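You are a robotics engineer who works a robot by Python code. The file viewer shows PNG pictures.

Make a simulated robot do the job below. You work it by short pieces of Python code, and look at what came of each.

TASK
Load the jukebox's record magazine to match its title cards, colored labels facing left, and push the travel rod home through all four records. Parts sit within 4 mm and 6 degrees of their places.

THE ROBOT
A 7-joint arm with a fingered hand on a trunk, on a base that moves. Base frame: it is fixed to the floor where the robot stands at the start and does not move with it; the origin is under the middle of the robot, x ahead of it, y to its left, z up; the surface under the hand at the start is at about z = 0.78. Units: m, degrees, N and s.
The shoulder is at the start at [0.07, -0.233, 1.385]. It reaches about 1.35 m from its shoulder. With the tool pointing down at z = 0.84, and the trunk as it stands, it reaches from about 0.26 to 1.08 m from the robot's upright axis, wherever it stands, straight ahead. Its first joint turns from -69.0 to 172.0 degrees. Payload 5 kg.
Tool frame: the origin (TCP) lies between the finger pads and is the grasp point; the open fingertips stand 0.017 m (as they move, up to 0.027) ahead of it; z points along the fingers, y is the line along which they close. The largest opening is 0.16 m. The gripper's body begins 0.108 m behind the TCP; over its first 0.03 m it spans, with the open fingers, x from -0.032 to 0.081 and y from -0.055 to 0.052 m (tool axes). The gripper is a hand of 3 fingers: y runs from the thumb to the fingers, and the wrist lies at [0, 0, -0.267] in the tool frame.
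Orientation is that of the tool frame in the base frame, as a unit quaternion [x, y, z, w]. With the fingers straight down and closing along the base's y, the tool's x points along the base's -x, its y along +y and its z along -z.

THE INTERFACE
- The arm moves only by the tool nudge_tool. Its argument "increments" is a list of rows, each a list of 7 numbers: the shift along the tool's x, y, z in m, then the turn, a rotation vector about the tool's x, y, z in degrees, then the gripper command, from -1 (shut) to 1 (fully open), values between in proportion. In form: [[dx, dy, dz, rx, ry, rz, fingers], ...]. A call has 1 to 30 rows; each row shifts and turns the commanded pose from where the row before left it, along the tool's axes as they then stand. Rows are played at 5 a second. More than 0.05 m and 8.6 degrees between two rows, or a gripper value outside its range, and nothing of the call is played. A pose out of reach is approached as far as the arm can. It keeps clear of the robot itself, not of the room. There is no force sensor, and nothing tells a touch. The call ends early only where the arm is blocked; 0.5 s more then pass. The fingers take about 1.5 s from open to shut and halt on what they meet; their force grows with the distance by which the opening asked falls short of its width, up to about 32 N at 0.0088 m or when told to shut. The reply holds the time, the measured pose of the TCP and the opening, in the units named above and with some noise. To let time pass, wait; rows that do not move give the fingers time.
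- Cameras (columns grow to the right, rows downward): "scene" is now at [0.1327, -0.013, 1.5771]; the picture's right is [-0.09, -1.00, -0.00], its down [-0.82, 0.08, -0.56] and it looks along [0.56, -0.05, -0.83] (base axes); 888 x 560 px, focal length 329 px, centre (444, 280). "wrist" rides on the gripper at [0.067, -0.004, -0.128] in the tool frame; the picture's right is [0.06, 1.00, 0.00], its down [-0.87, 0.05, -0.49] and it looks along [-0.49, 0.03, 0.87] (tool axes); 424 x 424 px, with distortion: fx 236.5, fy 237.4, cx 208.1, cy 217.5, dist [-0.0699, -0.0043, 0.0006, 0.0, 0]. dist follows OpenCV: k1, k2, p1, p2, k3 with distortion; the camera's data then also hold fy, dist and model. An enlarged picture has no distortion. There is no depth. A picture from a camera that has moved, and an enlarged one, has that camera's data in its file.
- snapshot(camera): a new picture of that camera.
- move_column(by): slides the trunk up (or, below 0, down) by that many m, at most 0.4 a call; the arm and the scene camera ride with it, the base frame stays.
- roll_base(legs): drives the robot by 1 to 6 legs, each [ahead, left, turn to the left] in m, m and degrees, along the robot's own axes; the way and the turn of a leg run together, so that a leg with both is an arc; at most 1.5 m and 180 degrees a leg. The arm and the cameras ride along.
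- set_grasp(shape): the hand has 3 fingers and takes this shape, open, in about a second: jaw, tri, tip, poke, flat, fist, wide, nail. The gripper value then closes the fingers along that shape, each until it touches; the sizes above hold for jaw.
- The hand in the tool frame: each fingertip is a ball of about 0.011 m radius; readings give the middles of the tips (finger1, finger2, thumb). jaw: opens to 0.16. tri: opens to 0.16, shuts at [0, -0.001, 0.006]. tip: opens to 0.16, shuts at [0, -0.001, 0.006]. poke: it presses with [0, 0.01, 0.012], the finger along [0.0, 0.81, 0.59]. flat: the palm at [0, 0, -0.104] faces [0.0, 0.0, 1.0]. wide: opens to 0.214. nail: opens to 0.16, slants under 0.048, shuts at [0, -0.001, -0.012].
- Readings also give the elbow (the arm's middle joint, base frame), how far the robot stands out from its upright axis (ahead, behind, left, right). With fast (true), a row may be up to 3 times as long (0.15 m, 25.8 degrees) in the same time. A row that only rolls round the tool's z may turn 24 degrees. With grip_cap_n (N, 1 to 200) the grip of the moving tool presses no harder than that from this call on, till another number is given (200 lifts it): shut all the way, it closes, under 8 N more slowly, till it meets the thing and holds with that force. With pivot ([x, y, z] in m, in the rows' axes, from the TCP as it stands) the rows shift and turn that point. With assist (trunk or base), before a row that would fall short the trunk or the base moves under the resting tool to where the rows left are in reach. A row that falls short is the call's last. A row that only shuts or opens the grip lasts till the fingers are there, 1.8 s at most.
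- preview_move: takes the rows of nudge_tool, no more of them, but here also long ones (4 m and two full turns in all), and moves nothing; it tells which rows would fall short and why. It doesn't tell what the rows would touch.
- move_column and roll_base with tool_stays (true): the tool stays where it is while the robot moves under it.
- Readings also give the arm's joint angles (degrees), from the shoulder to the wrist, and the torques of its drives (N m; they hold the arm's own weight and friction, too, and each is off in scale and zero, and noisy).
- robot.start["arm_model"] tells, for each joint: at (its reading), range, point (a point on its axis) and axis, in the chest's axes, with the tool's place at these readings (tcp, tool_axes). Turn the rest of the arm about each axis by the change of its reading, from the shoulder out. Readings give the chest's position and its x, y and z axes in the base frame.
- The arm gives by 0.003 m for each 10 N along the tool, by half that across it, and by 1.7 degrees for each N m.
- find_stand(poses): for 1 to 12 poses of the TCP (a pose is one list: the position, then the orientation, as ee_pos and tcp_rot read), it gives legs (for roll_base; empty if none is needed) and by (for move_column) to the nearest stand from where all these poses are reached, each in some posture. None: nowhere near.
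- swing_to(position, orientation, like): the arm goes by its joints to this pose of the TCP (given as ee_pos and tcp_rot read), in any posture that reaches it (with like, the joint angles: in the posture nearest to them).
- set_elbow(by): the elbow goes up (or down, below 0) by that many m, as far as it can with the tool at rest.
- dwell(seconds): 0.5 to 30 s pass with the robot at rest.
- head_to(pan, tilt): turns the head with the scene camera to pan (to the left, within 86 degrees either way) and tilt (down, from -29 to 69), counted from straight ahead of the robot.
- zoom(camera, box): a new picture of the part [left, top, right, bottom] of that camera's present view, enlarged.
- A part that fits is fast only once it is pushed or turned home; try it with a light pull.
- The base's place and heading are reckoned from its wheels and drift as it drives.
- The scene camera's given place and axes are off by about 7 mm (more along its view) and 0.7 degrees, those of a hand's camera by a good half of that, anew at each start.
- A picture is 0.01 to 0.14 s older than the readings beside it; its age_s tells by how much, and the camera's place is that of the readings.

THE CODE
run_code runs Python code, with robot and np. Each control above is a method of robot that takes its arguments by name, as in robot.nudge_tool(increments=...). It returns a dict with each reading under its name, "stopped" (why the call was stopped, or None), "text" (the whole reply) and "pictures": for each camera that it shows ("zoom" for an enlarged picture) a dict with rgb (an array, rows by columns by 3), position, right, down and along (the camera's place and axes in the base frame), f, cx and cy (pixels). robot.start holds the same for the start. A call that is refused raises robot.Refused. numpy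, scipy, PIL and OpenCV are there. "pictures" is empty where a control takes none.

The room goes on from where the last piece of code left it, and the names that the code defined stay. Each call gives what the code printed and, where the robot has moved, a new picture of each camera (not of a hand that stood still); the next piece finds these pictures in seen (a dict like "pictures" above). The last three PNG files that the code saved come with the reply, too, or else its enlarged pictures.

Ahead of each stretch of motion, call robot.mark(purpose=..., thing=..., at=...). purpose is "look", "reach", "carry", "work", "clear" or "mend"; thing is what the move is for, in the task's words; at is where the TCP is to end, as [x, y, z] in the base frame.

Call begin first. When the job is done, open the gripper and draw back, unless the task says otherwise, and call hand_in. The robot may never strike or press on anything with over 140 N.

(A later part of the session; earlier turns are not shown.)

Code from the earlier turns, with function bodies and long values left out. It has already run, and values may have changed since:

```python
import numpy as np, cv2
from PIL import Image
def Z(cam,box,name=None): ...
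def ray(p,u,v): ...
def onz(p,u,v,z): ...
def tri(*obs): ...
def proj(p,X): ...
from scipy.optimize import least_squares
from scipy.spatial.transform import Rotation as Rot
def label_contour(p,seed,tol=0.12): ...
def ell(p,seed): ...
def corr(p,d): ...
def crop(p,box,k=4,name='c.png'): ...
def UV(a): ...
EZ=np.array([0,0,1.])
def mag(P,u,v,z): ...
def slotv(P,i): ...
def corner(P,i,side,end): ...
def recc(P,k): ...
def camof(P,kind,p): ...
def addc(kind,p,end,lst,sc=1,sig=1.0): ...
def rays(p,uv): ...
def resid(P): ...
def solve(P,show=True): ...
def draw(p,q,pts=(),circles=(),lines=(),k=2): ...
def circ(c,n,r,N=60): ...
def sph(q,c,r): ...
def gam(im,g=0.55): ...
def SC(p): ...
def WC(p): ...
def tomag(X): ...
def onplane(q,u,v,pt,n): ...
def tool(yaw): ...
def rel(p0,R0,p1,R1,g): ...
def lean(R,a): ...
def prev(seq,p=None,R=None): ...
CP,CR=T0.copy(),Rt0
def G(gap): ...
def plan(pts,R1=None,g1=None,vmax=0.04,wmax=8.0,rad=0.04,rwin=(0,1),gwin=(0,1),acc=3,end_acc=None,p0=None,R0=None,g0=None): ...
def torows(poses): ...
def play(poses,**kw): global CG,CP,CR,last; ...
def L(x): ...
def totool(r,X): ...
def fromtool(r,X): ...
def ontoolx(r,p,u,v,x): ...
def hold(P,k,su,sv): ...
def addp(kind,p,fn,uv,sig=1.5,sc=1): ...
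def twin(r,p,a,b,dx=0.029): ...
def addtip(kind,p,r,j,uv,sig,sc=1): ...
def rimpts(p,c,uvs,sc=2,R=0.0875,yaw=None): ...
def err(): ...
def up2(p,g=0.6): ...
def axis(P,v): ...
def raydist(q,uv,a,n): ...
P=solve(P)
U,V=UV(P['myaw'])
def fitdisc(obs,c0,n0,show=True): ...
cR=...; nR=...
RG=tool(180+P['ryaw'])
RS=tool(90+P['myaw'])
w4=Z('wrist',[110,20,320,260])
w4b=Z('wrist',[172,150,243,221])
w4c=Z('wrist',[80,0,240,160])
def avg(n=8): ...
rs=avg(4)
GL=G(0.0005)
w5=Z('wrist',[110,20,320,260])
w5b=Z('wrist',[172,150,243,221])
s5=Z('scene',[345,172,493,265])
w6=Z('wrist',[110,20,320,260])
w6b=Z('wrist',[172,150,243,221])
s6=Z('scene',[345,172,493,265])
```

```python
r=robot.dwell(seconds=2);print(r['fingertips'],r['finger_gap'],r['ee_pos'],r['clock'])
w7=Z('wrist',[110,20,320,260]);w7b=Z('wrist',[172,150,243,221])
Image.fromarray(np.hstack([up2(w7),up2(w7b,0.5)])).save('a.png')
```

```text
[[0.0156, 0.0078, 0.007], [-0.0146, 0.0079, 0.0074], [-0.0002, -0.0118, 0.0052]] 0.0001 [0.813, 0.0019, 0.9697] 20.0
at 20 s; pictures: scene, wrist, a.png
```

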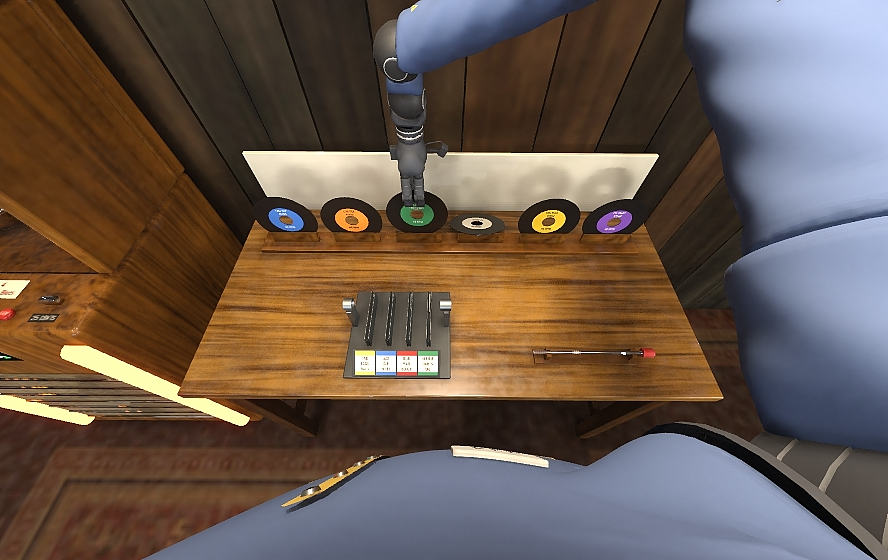

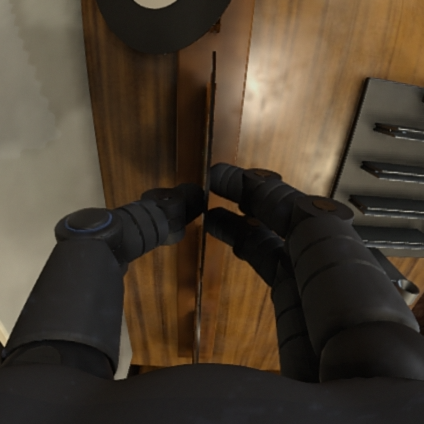

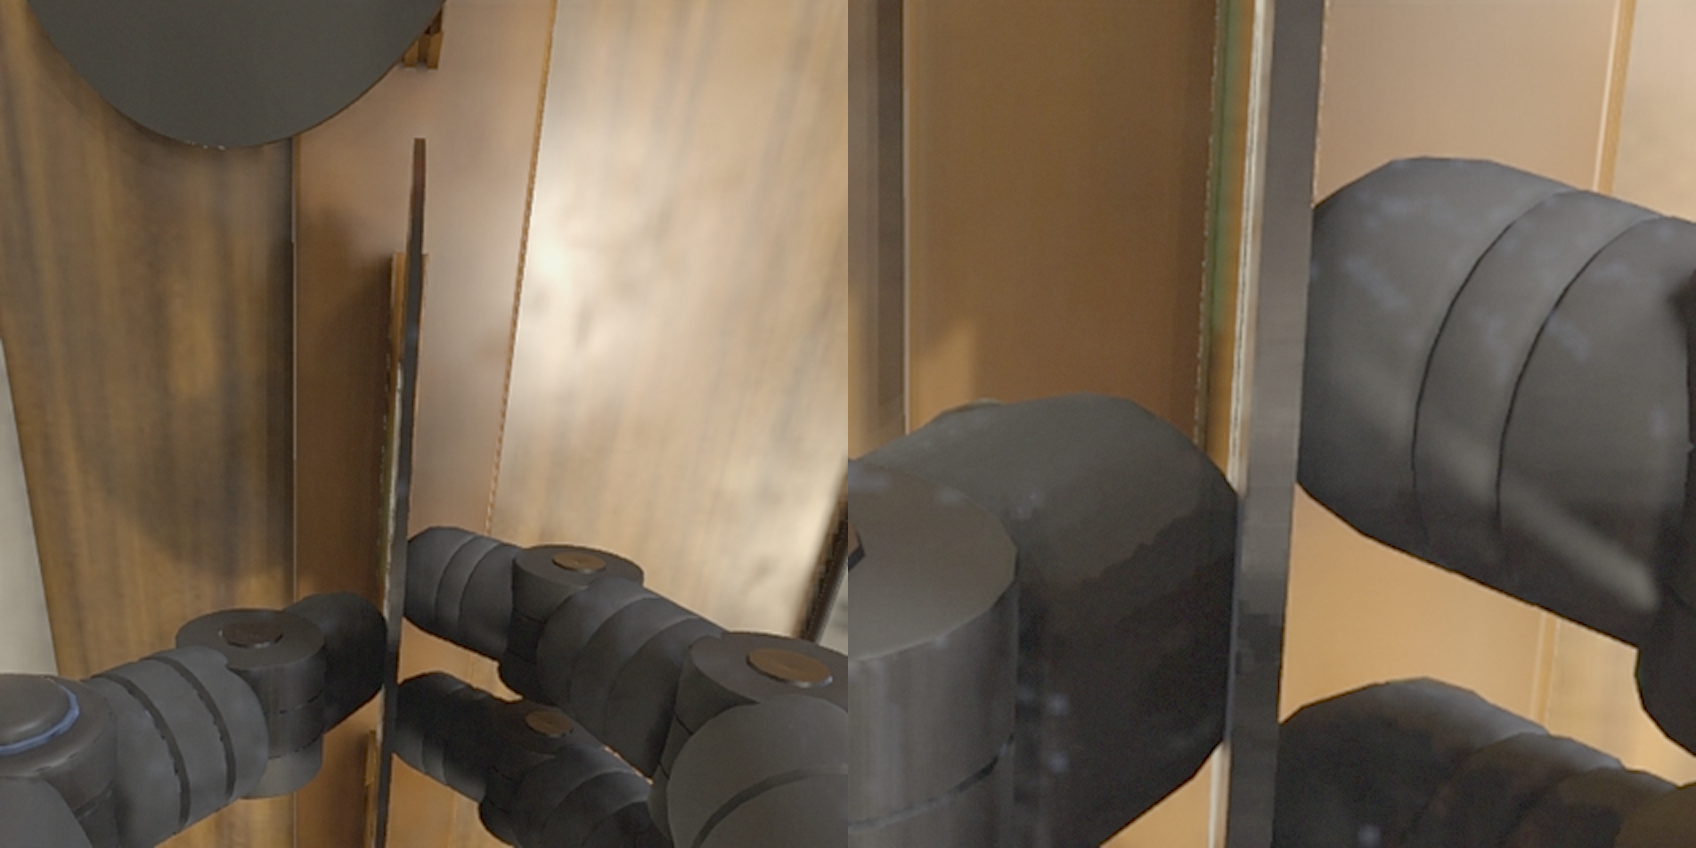

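```python
w7c=Z('wrist',[175,45,246,116]);w7d=Z('wrist',[170,95,241,166])
Image.fromarray(np.hstack([up2(w7c,0.45),up2(w7d,0.45)])).save('a.png')
Image.fromarray(np.hstack([gam(cv2.resize(p['rgb'][50:400,170:250],None,fx=10,fy=2.4,interpolation=cv2.INTER_CUBIC),0.5) for p in (w4,w7)])).save('b.png')
```

```text
at 20 s; pictures: a.png, b.png
```

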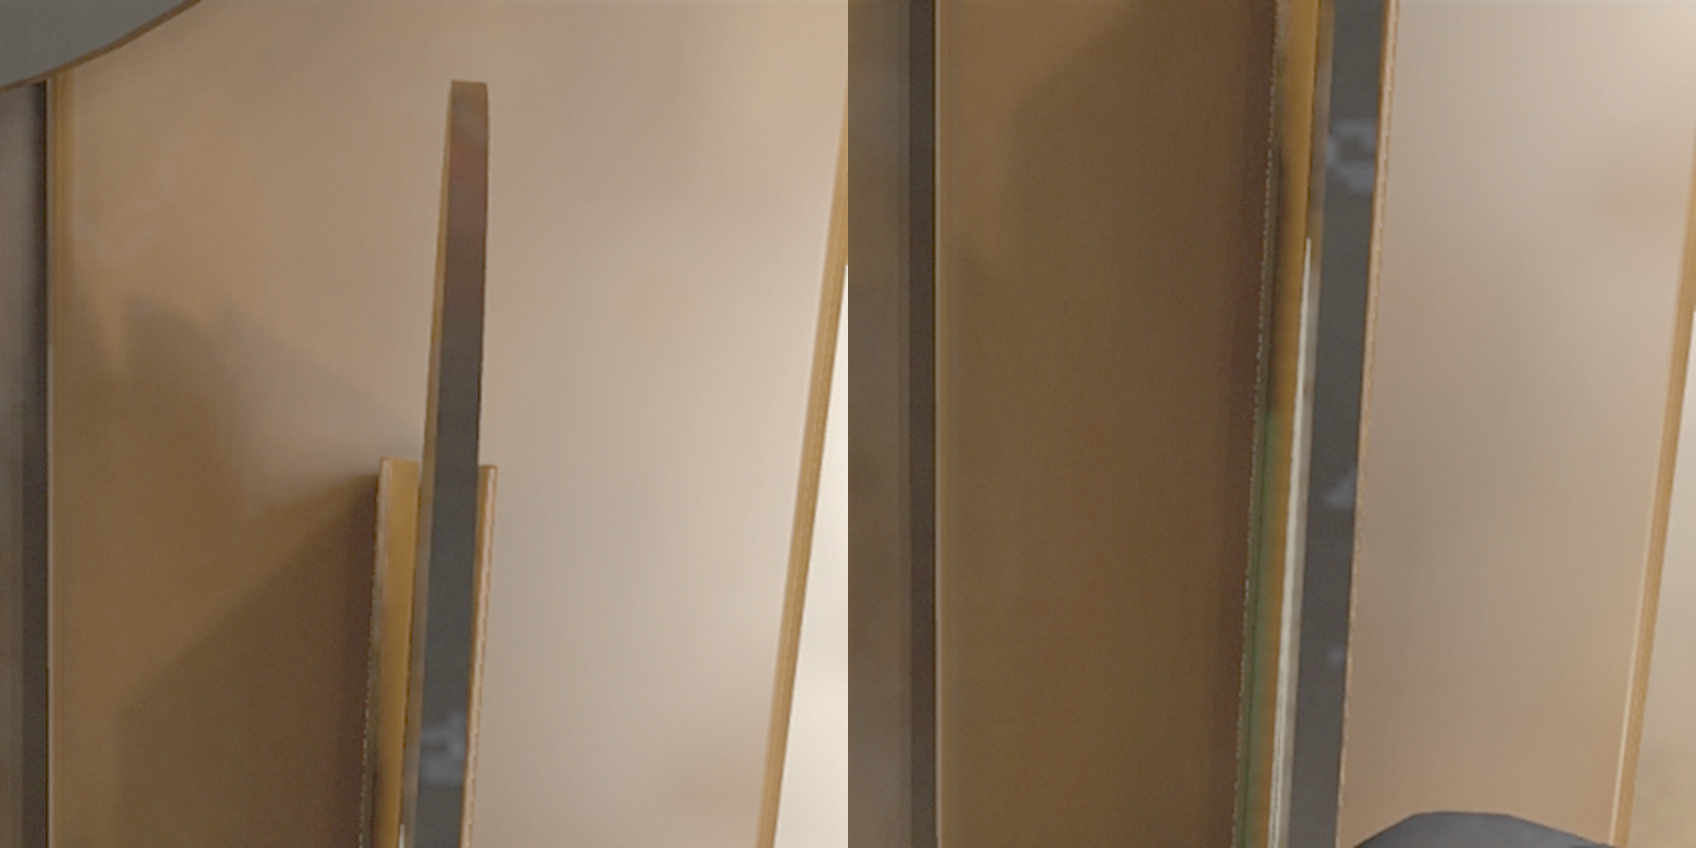

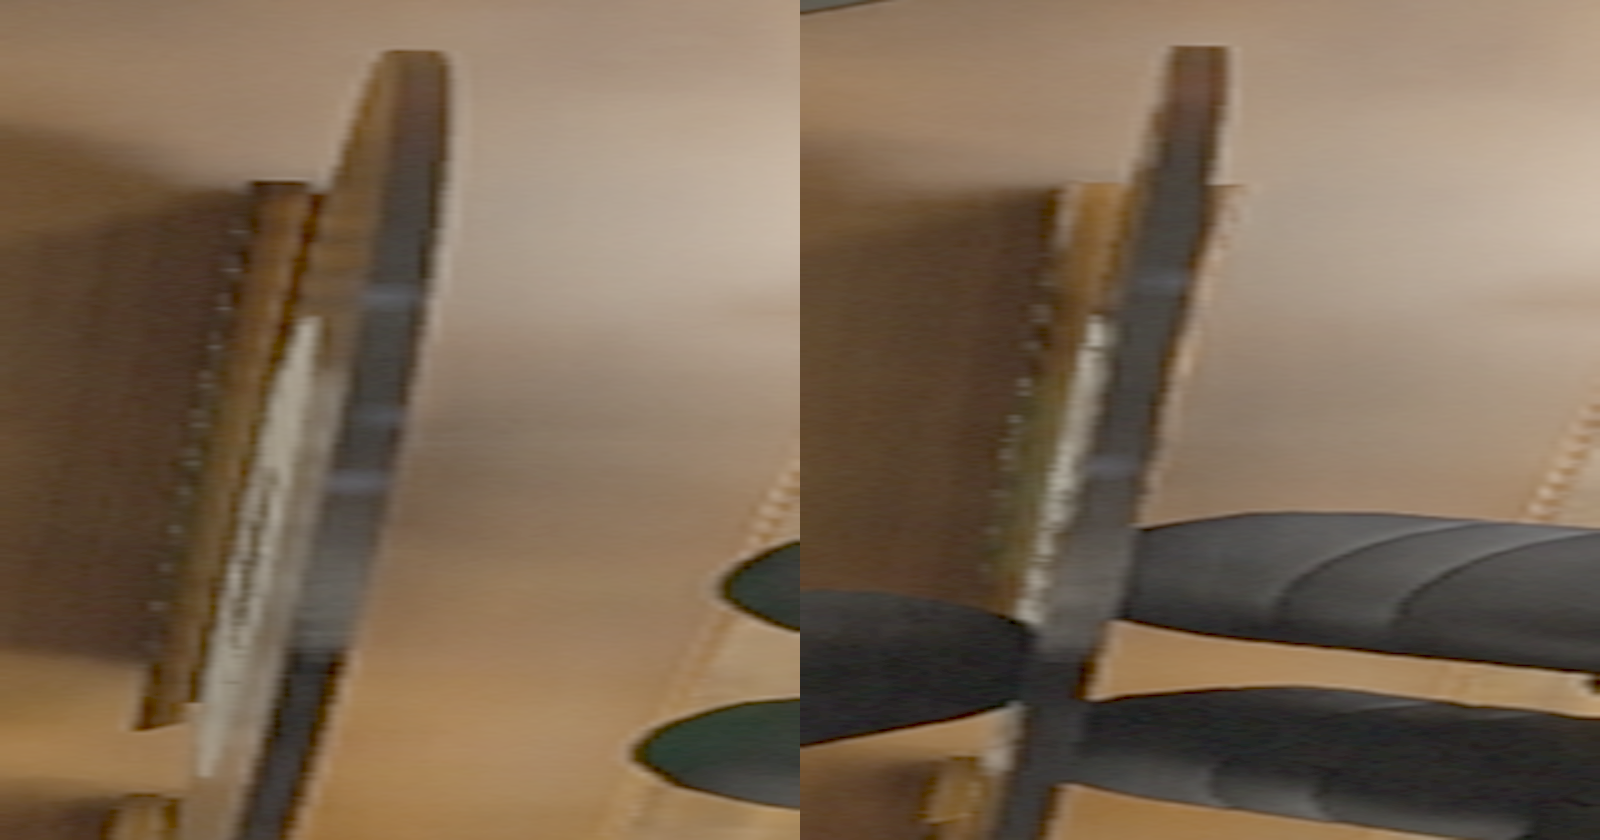

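```python
def roll(R,a): return R*Rot.from_rotvec([np.radians(a),0,0])
ps=plan([CP+EZ*0.018],roll(RG,-3.5),vmax=0.005,acc=1.2,rwin=(0,0.6))
r8=play(ps)
w8=Z('wrist',[110,20,320,260]);w8b=Z('wrist',[172,150,243,221]);s8=Z('scene',[345,160,493,253],'b.png')
Image.fromarray(np.hstack([up2(w8),up2(w8b,0.5)])).save('a.png')
```

```text
n 5 t 21.4 pos [0.8139, 0.0024, 0.988] err mm [1.3259 1.2922 2.1462] rot err [ 0.2206 -0.3462 -0.1093] gap 0.0001 
 tips [[0.0156, 0.0078, 0.007], [-0.0146, 0.0079, 0.0074], [-0.0002, -0.0118, 0.0052]] 
 q [107.6, 12.4, -123.6, 88.5, -61.0, 20.8, -8.9] tau [60.45, 2.93, 17.91, -5.04, -0.32, 0.36, -0.11] chest [0.0084, -0.0036, 1.386]
at 21 s; pictures: scene, wrist, b.png, a.png
```

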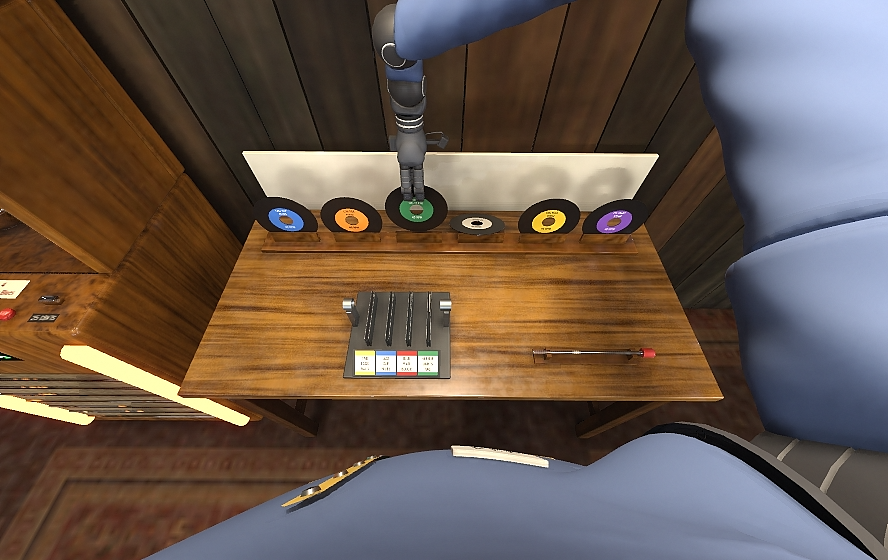

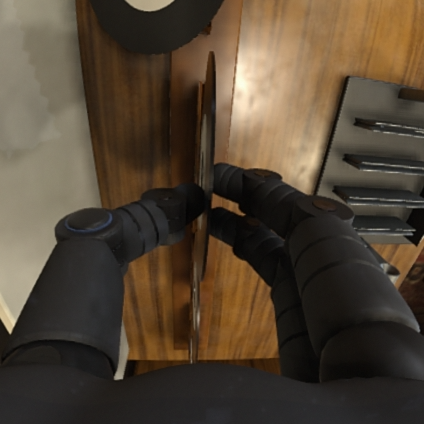

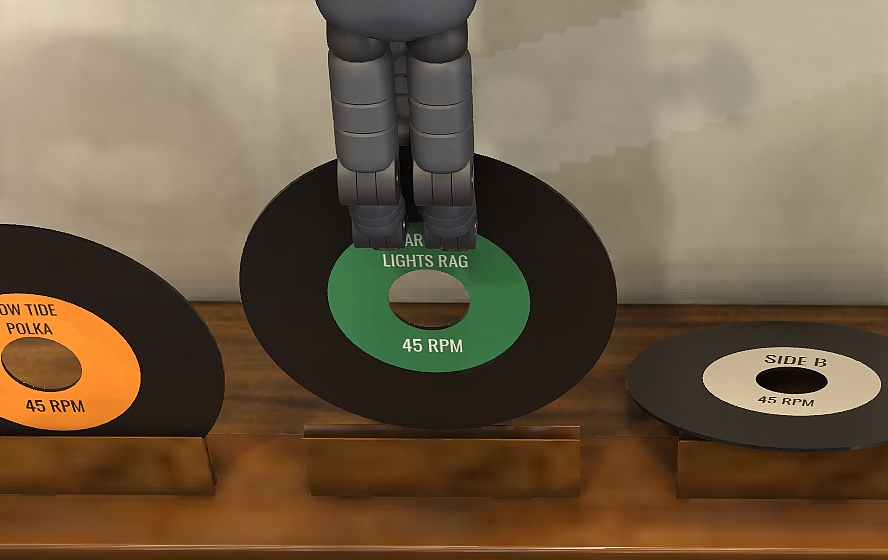

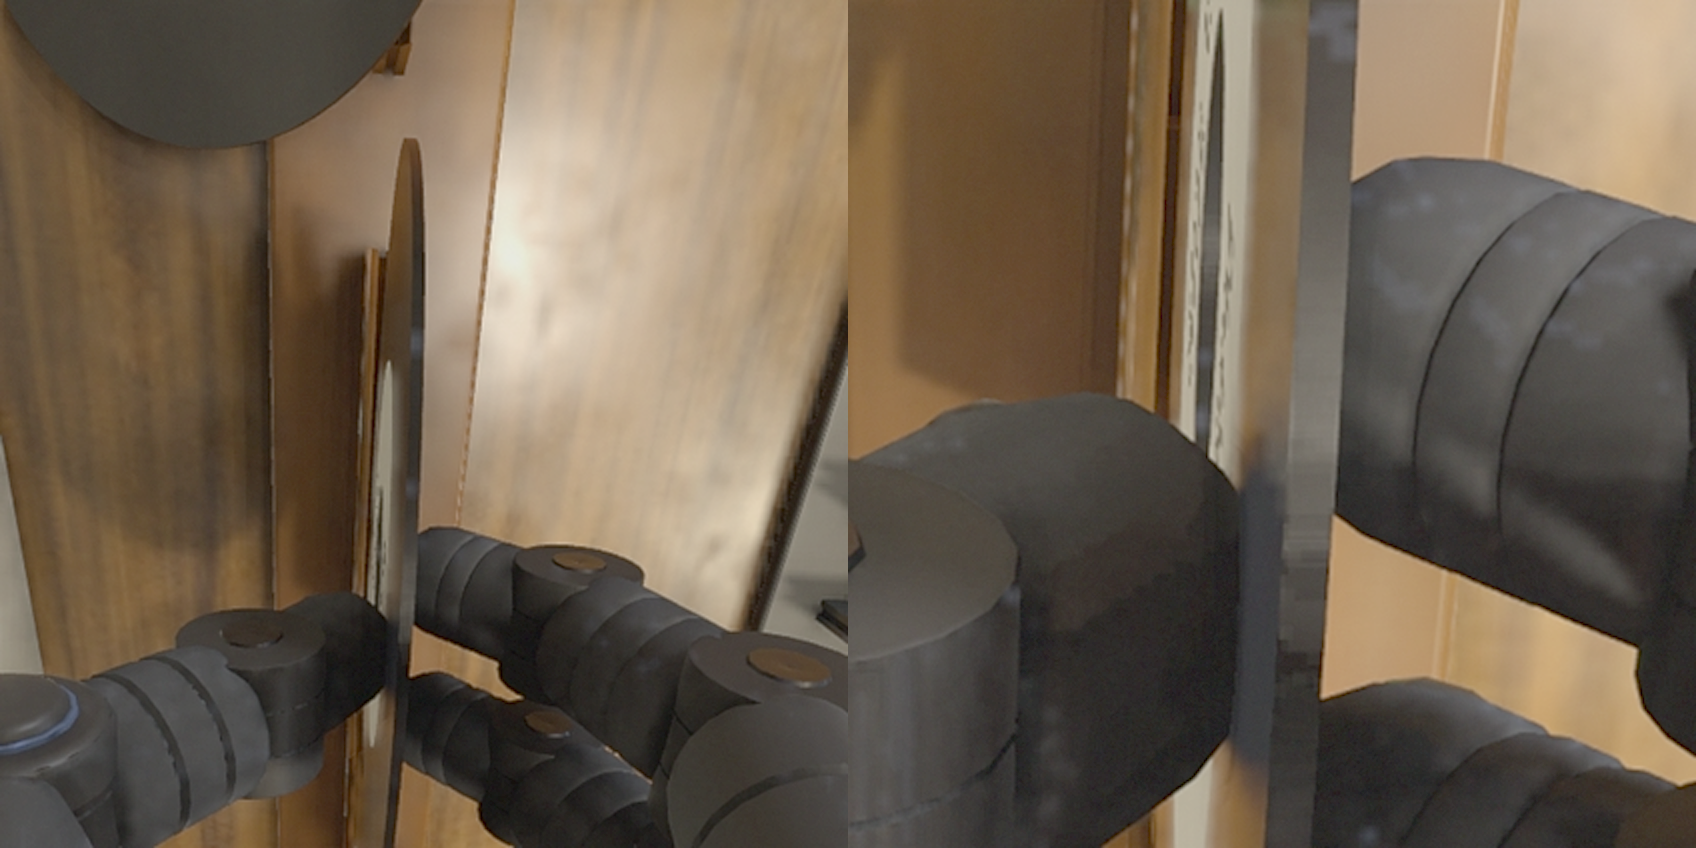

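```python
def px(uv,sc): return (np.array(uv,float)+0.5)/sc-0.5
def disc_res(c,n,obs):
    r=[]
    for q,uv,R,off,sig in obs:   # off: face offset along n
        pr=proj(q,circ(c+n*off,n,R,721));uv=np.atleast_2d(uv)
        a=pr[:-1];b=pr[1:]-a
        for p in uv:
            t=np.clip(((p-a)*b).sum(1)/((b*b).sum(1)+1e-12),0,1);d=p-(a+b*t[:,None]);i=np.argmin((d*d).sum(1))
            s=np.sign(b[i,0]*d[i,1]-b[i,1]*d[i,0]);r.append(s*np.hypot(*d[i])/sig)
    return r
def fit_held(r,obs,x0,prior=(0.003,0.0006,0.003,0.1,0.05),zp=0.006):
    # x: centre x, y of the plane at the pinch, centre z, slope dy/dz, slope dy/dx (tool frame)
    Rr=Rot.from_quat(r['tcp_rot'])
    def pose(x):
        n=np.array([-x[4],1,-x[3]]);n/=np.linalg.norm(n)
        c=np.array([x[0],x[1]+x[3]*(x[2]-zp)+x[4]*x[0],x[2]]);return c,n
    def res(x):
        c,n=pose(x);return disc_res(fromtool(r,c),Rr.apply(n),obs)+list((x-x0)/np.array(prior))
    s=least_squares(res,np.array(x0,float),x_scale=[1e-3,1e-3,1e-3,1e-2,1e-2],loss='soft_l1',diff_step=None)
    c,n=pose(s.x);print('rms',np.sqrt(np.mean(s.fun**2)).round(2),'x',s.x,'tilt',np.degrees(s.x[3:]),'sd',np.sqrt(np.diag(np.linalg.pinv(s.jac.T@s.jac))))
    return s.x,c,n
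q=WC(w8);qs=SC(s8)
obs=[(q,px([(397,170),(391,215),(387,260),(404,139)],2),0.0875,-0.001,0.7),(q,px([(422,170),(424,230),(423,330),(417,530),(410,680),(398,800)],2),0.0875,0.001,0.7),
     (qs,np.array([(240,282),(616,300),(428,429),(300,390),(560,395)],float),0.0875,0.001,2),(qs,np.array([(328,295),(530,301),(430,372)],float),P['rl'],0.001,2)]
xg,hc,hn=fit_held(r8,obs,np.array([0,-0.0015,0.061,-0.06,0]))
cw=fromtool(r8,hc);nw=Rot.from_quat(r8['tcp_rot']).apply(hn);print(tomag(cw),nw@U,nw@V,np.degrees(nw[2]))
Image.fromarray(gam(draw(w8,q,lines=[circ(cw+nw*0.001,nw,0.0875,200),circ(cw-nw*0.001,nw,0.0875,200),circ(cw-nw*0.001,nw,P['rl'],200)],k=3))).save('a.png')
```

```text
rms 0.88 x [ 0.0013 -0.0035  0.0636 -0.0493 -0.0019] tilt [-2.823  -0.1099] sd [0.0003 0.0002 0.0009 0.003  0.0039]
[ 0.2822 -0.0343  0.9242] -0.9999807828569466 5.231837524707233e-05 0.35519307484265167
at 21 s; pictures: a.png
```

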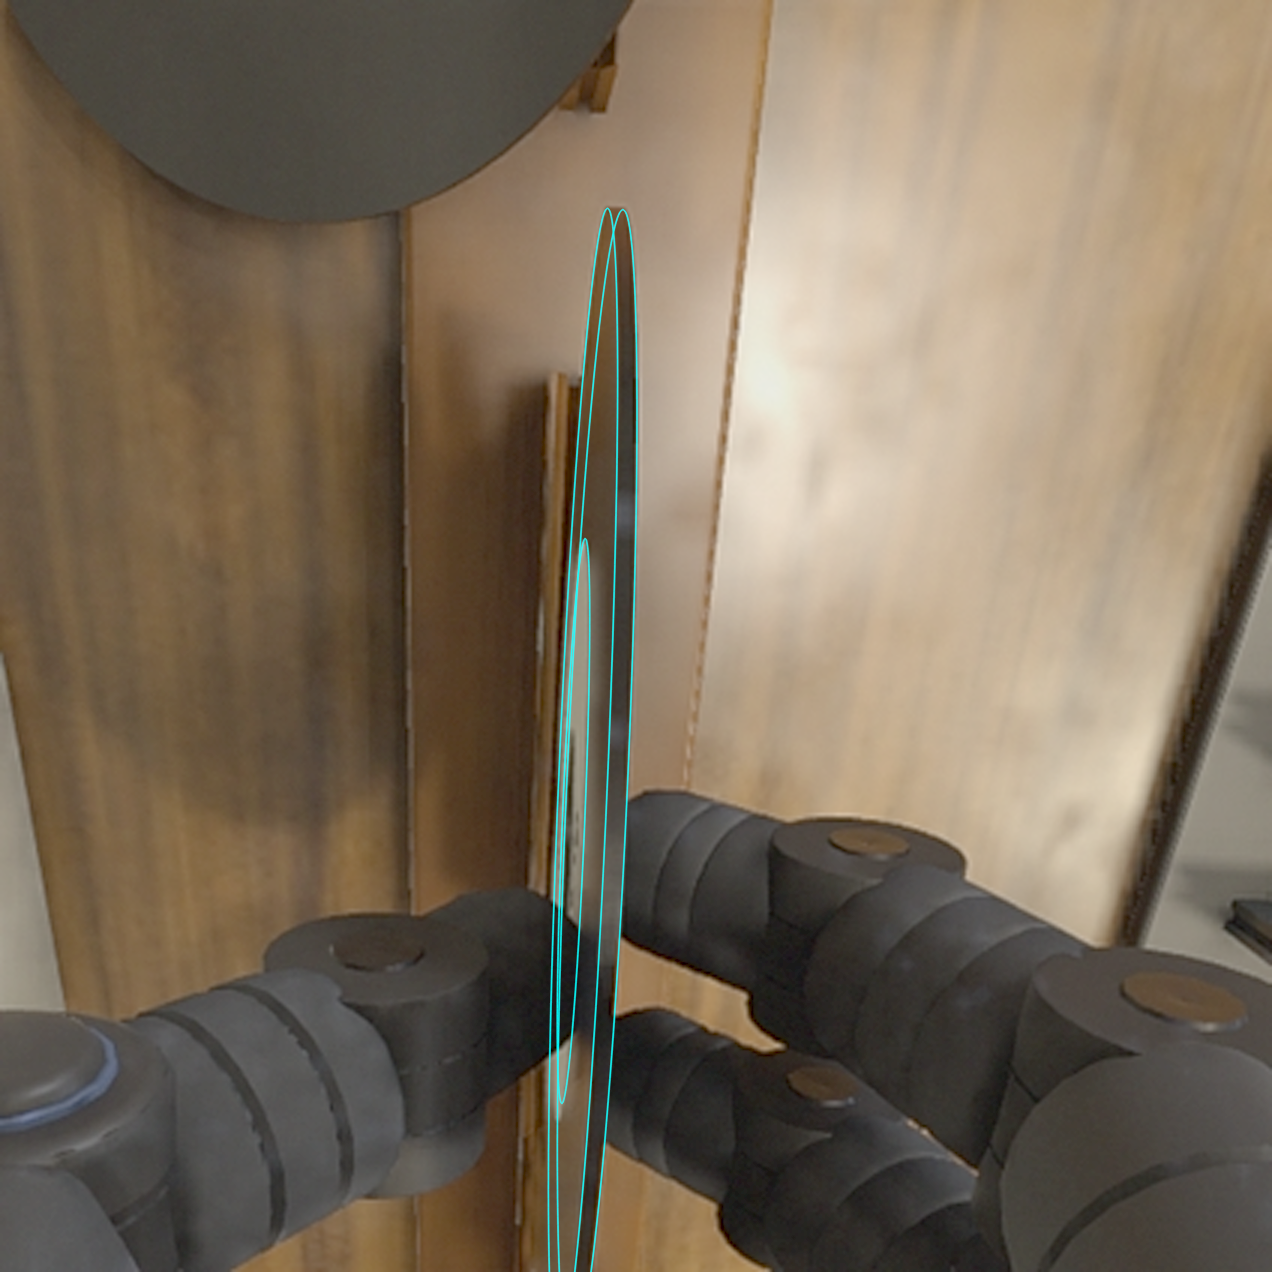

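```python
r9=play(plan([CP+EZ*0.04],vmax=0.012,acc=2))
w9=Z('wrist',[110,20,320,260]);s9=Z('scene',[345,150,493,243],'b.png')
Image.fromarray(np.hstack([up2(w8),up2(w9)])).save('a.png')
```

```text
n 5 t 22.7 pos [0.8122, 0.0035, 1.0284] err mm [-0.3741  2.3922  2.5462] rot err [-0.085   0.1548 -0.2604] gap 0.0001 
 tips [[0.0156, 0.0078, 0.007], [-0.0146, 0.0079, 0.0074], [-0.0002, -0.0118, 0.0052]] 
 q [110.6, 12.3, -123.2, 88.9, -62.5, 23.9, -8.9] tau [59.46, 1.98, 17.71, -6.98, -0.35, 0.24, -0.14] chest [0.0083, -0.0037, 1.3859]
at 23 s; pictures: scene, wrist, b.png, a.png
```

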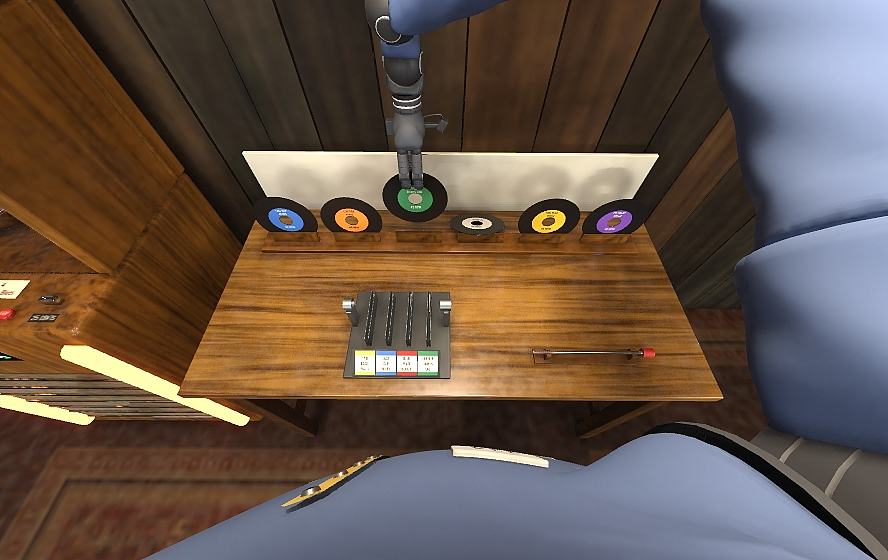

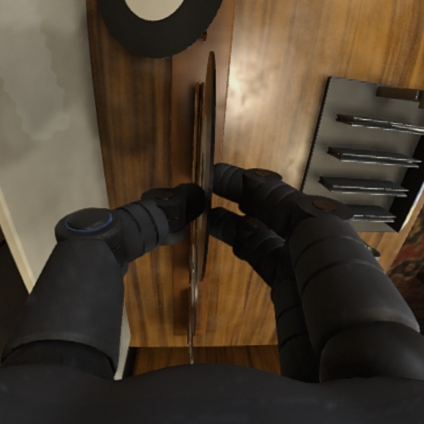

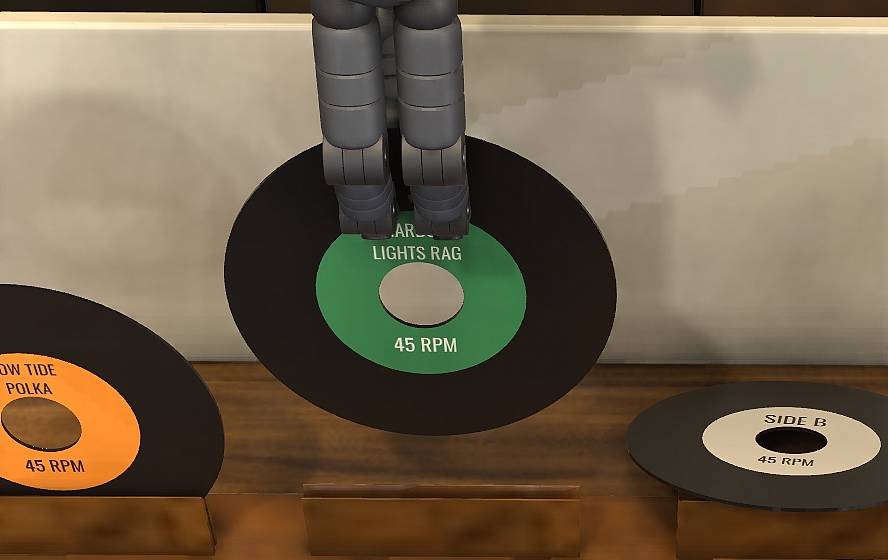

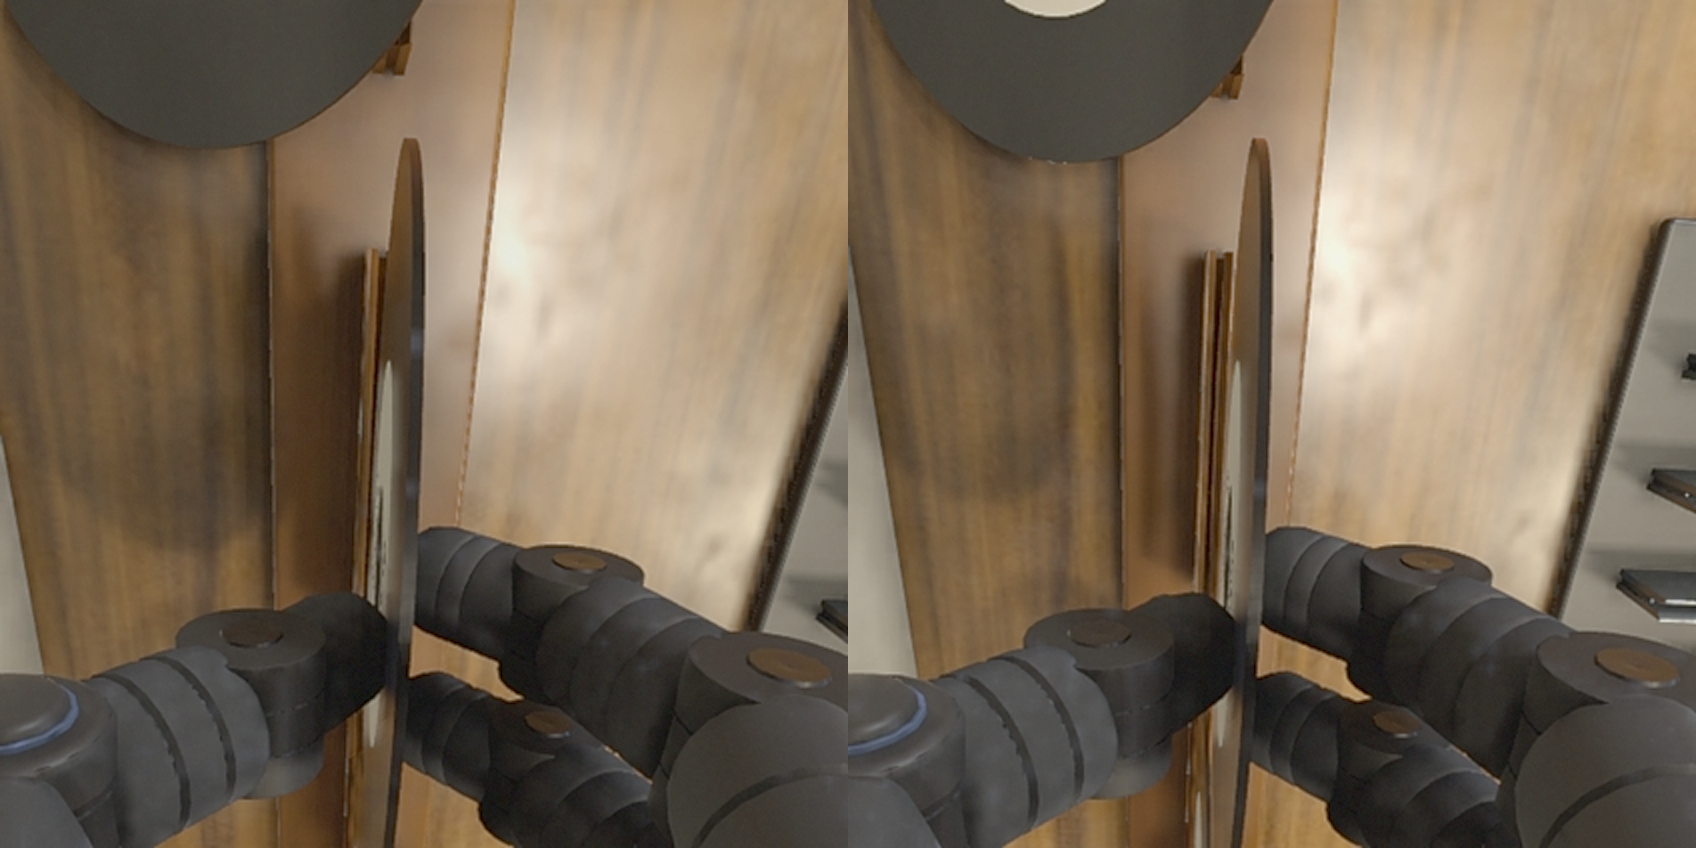

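```python
def slotpose(i,x,zc,leanang=0,zp=0.006):
    n=np.array([-x[4],1,-x[3]]);n/=np.linalg.norm(n)
    c=np.array([x[0],x[1]+x[3]*(x[2]-zp)+x[4]*x[0],x[2]])
    Rn=Rot.align_vectors([[0,1,0]],[n])[0]
    R=lean(tool(90+P['myaw']),leanang)*Rn
    return mag(P,0,slotv(P,i),zc)-R.apply(c),R
pre,Rp=slotpose(4,xg,0.9385);seat,_=slotpose(4,xg,0.885);print(pre,seat,np.degrees((RS.inv()*Rp).as_rotvec()))
a=CP+np.array([-0.04,0,0.045]);b=pre+np.array([0.02,0,0.075])
ps=plan([a,b,pre],Rp,rad=[0.05,0.06],rwin=(0.05,0.8),vmax=0.024,wmax=6,acc=4,end_acc=4)
print(len(ps),robot.preview_move(increments=torows(ps))['text'])
robot.mark(purpose='carry',thing='green record (Harbor Lights Rag)',at=L(seat))
r10=play(ps)
w10=Z('wrist',[110,20,320,260]);s10=Z('scene',[355,260,503,353],'b.png')
Image.fromarray(np.hstack([up2(w9),up2(w10)])).save('a.png')
```

```text
[ 0.5334 -0.0097  1.0023] [ 0.5334 -0.0097  0.9488] [-2.8208 -0.      0.1098]
23 every row is in reach
fingertips at the last pose, as now bent (base frame): [[0.519, 0.002, 0.997], [0.549, -0.001, 0.997], [0.532, -0.02, 0.998]]
n 23 t 27.8 pos [0.5339, -0.0066, 1.0034] err mm [0.5165 3.0778 1.1052] rot err [0.0468 0.0131 0.13  ] gap 0.0001 
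 tips [[0.0156, 0.0078, 0.007], [-0.0146, 0.0079, 0.0074], [-0.0002, -0.0118, 0.0052]] 
 q [104.4, 23.0, -110.0, 129.7, -68.1, 0.2, 110.1] tau [47.05, 0.99, 17.56, -0.16, 0.04, 0.08, 0.06] chest [0.0063, -0.0043, 1.3865]
at 28 s; pictures: scene, wrist, b.png, a.png
```

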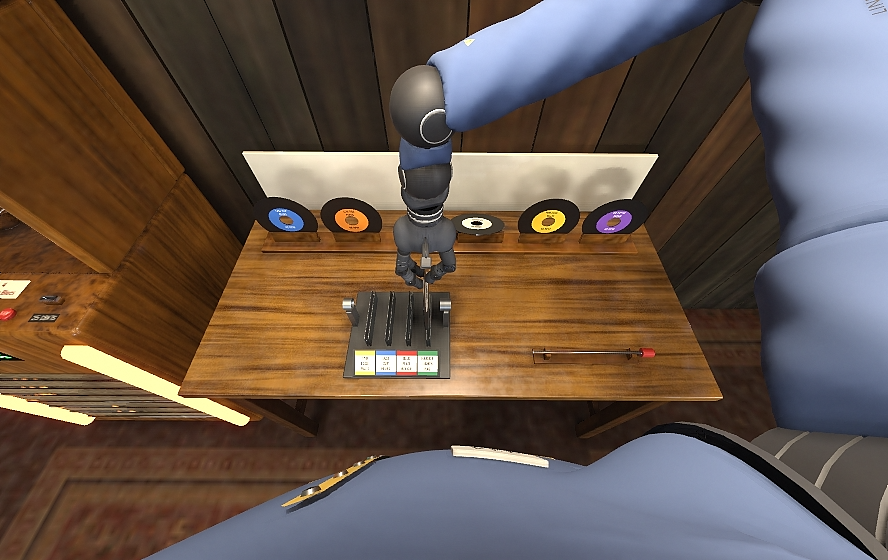

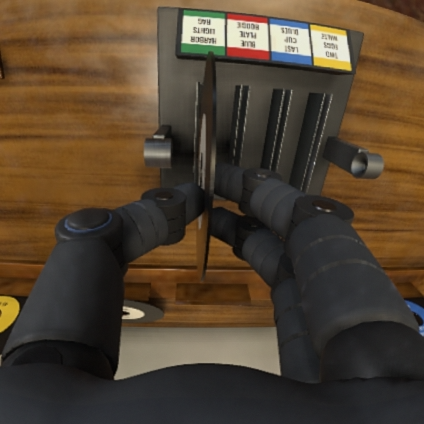

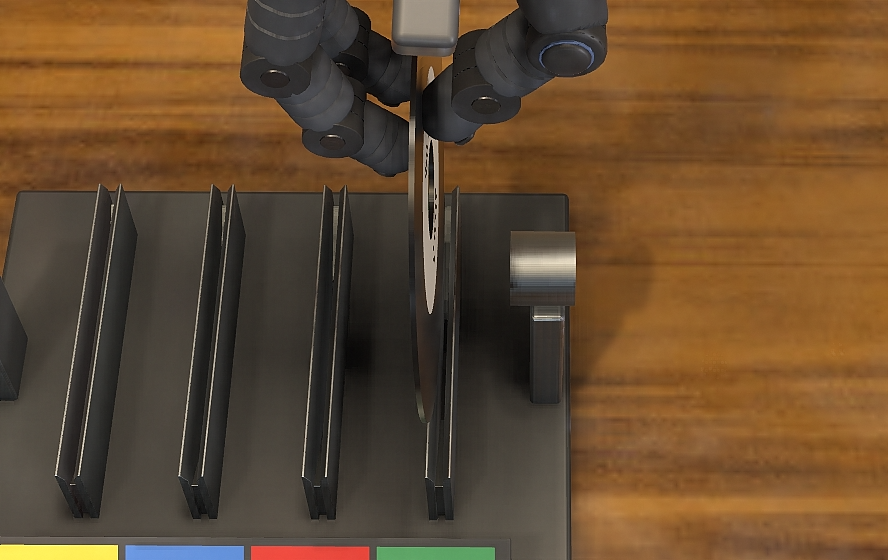

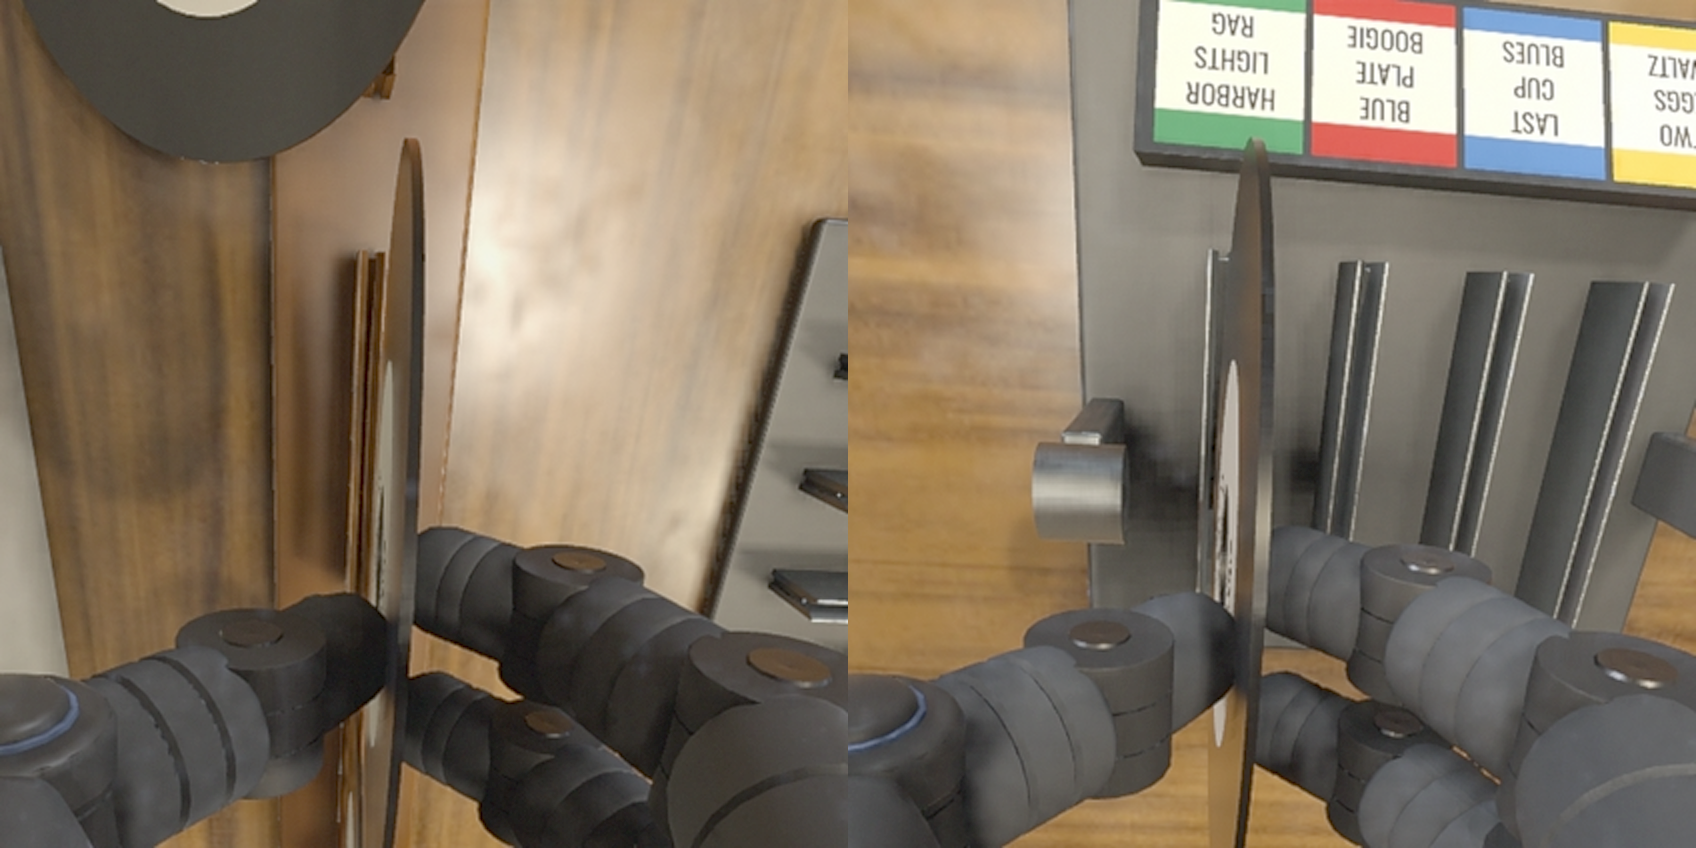

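```python
def slotlines(P): return [np.array([corner(P,i,s,-1),corner(P,i,s,1)]) for i in (1,2,3,4) for s in (-1,1)]
def heldlines(r,x,zp=0.006):
    n=np.array([-x[4],1,-x[3]]);n/=np.linalg.norm(n);c=np.array([x[0],x[1]+x[3]*(x[2]-zp)+x[4]*x[0],x[2]])
    cw=fromtool(r,c);nw=Rot.from_quat(r['tcp_rot']).apply(n)
    print('centre',tomag(cw),'bottom',tomag(cw-0.0875*(EZ-nw*nw[2])),'tilt',np.degrees(nw[2]).round(2),'yaw',np.degrees(nw@U).round(2))
    return [circ(cw+nw*0.001,nw,0.0875,200),circ(cw-nw*0.001,nw,0.0875,200),circ(cw-nw*0.001,nw,P['rl'],200)]
hl=heldlines(r10,xg)
s10b=Z('scene',[385,285,465,350])
Image.fromarray(draw(s10b,SC(s10b),lines=hl+slotlines(P),k=2)).save('b.png')
Image.fromarray(gam(draw(w10,WC(w10),lines=hl+slotlines(P),k=3))).save('a.png')
```

```text
centre [ 0.0002 -0.0718  0.9396] bottom [ 0.0002 -0.0717  0.8521] tilt 0.05 yaw -0.13
at 28 s; pictures: b.png, a.png
```

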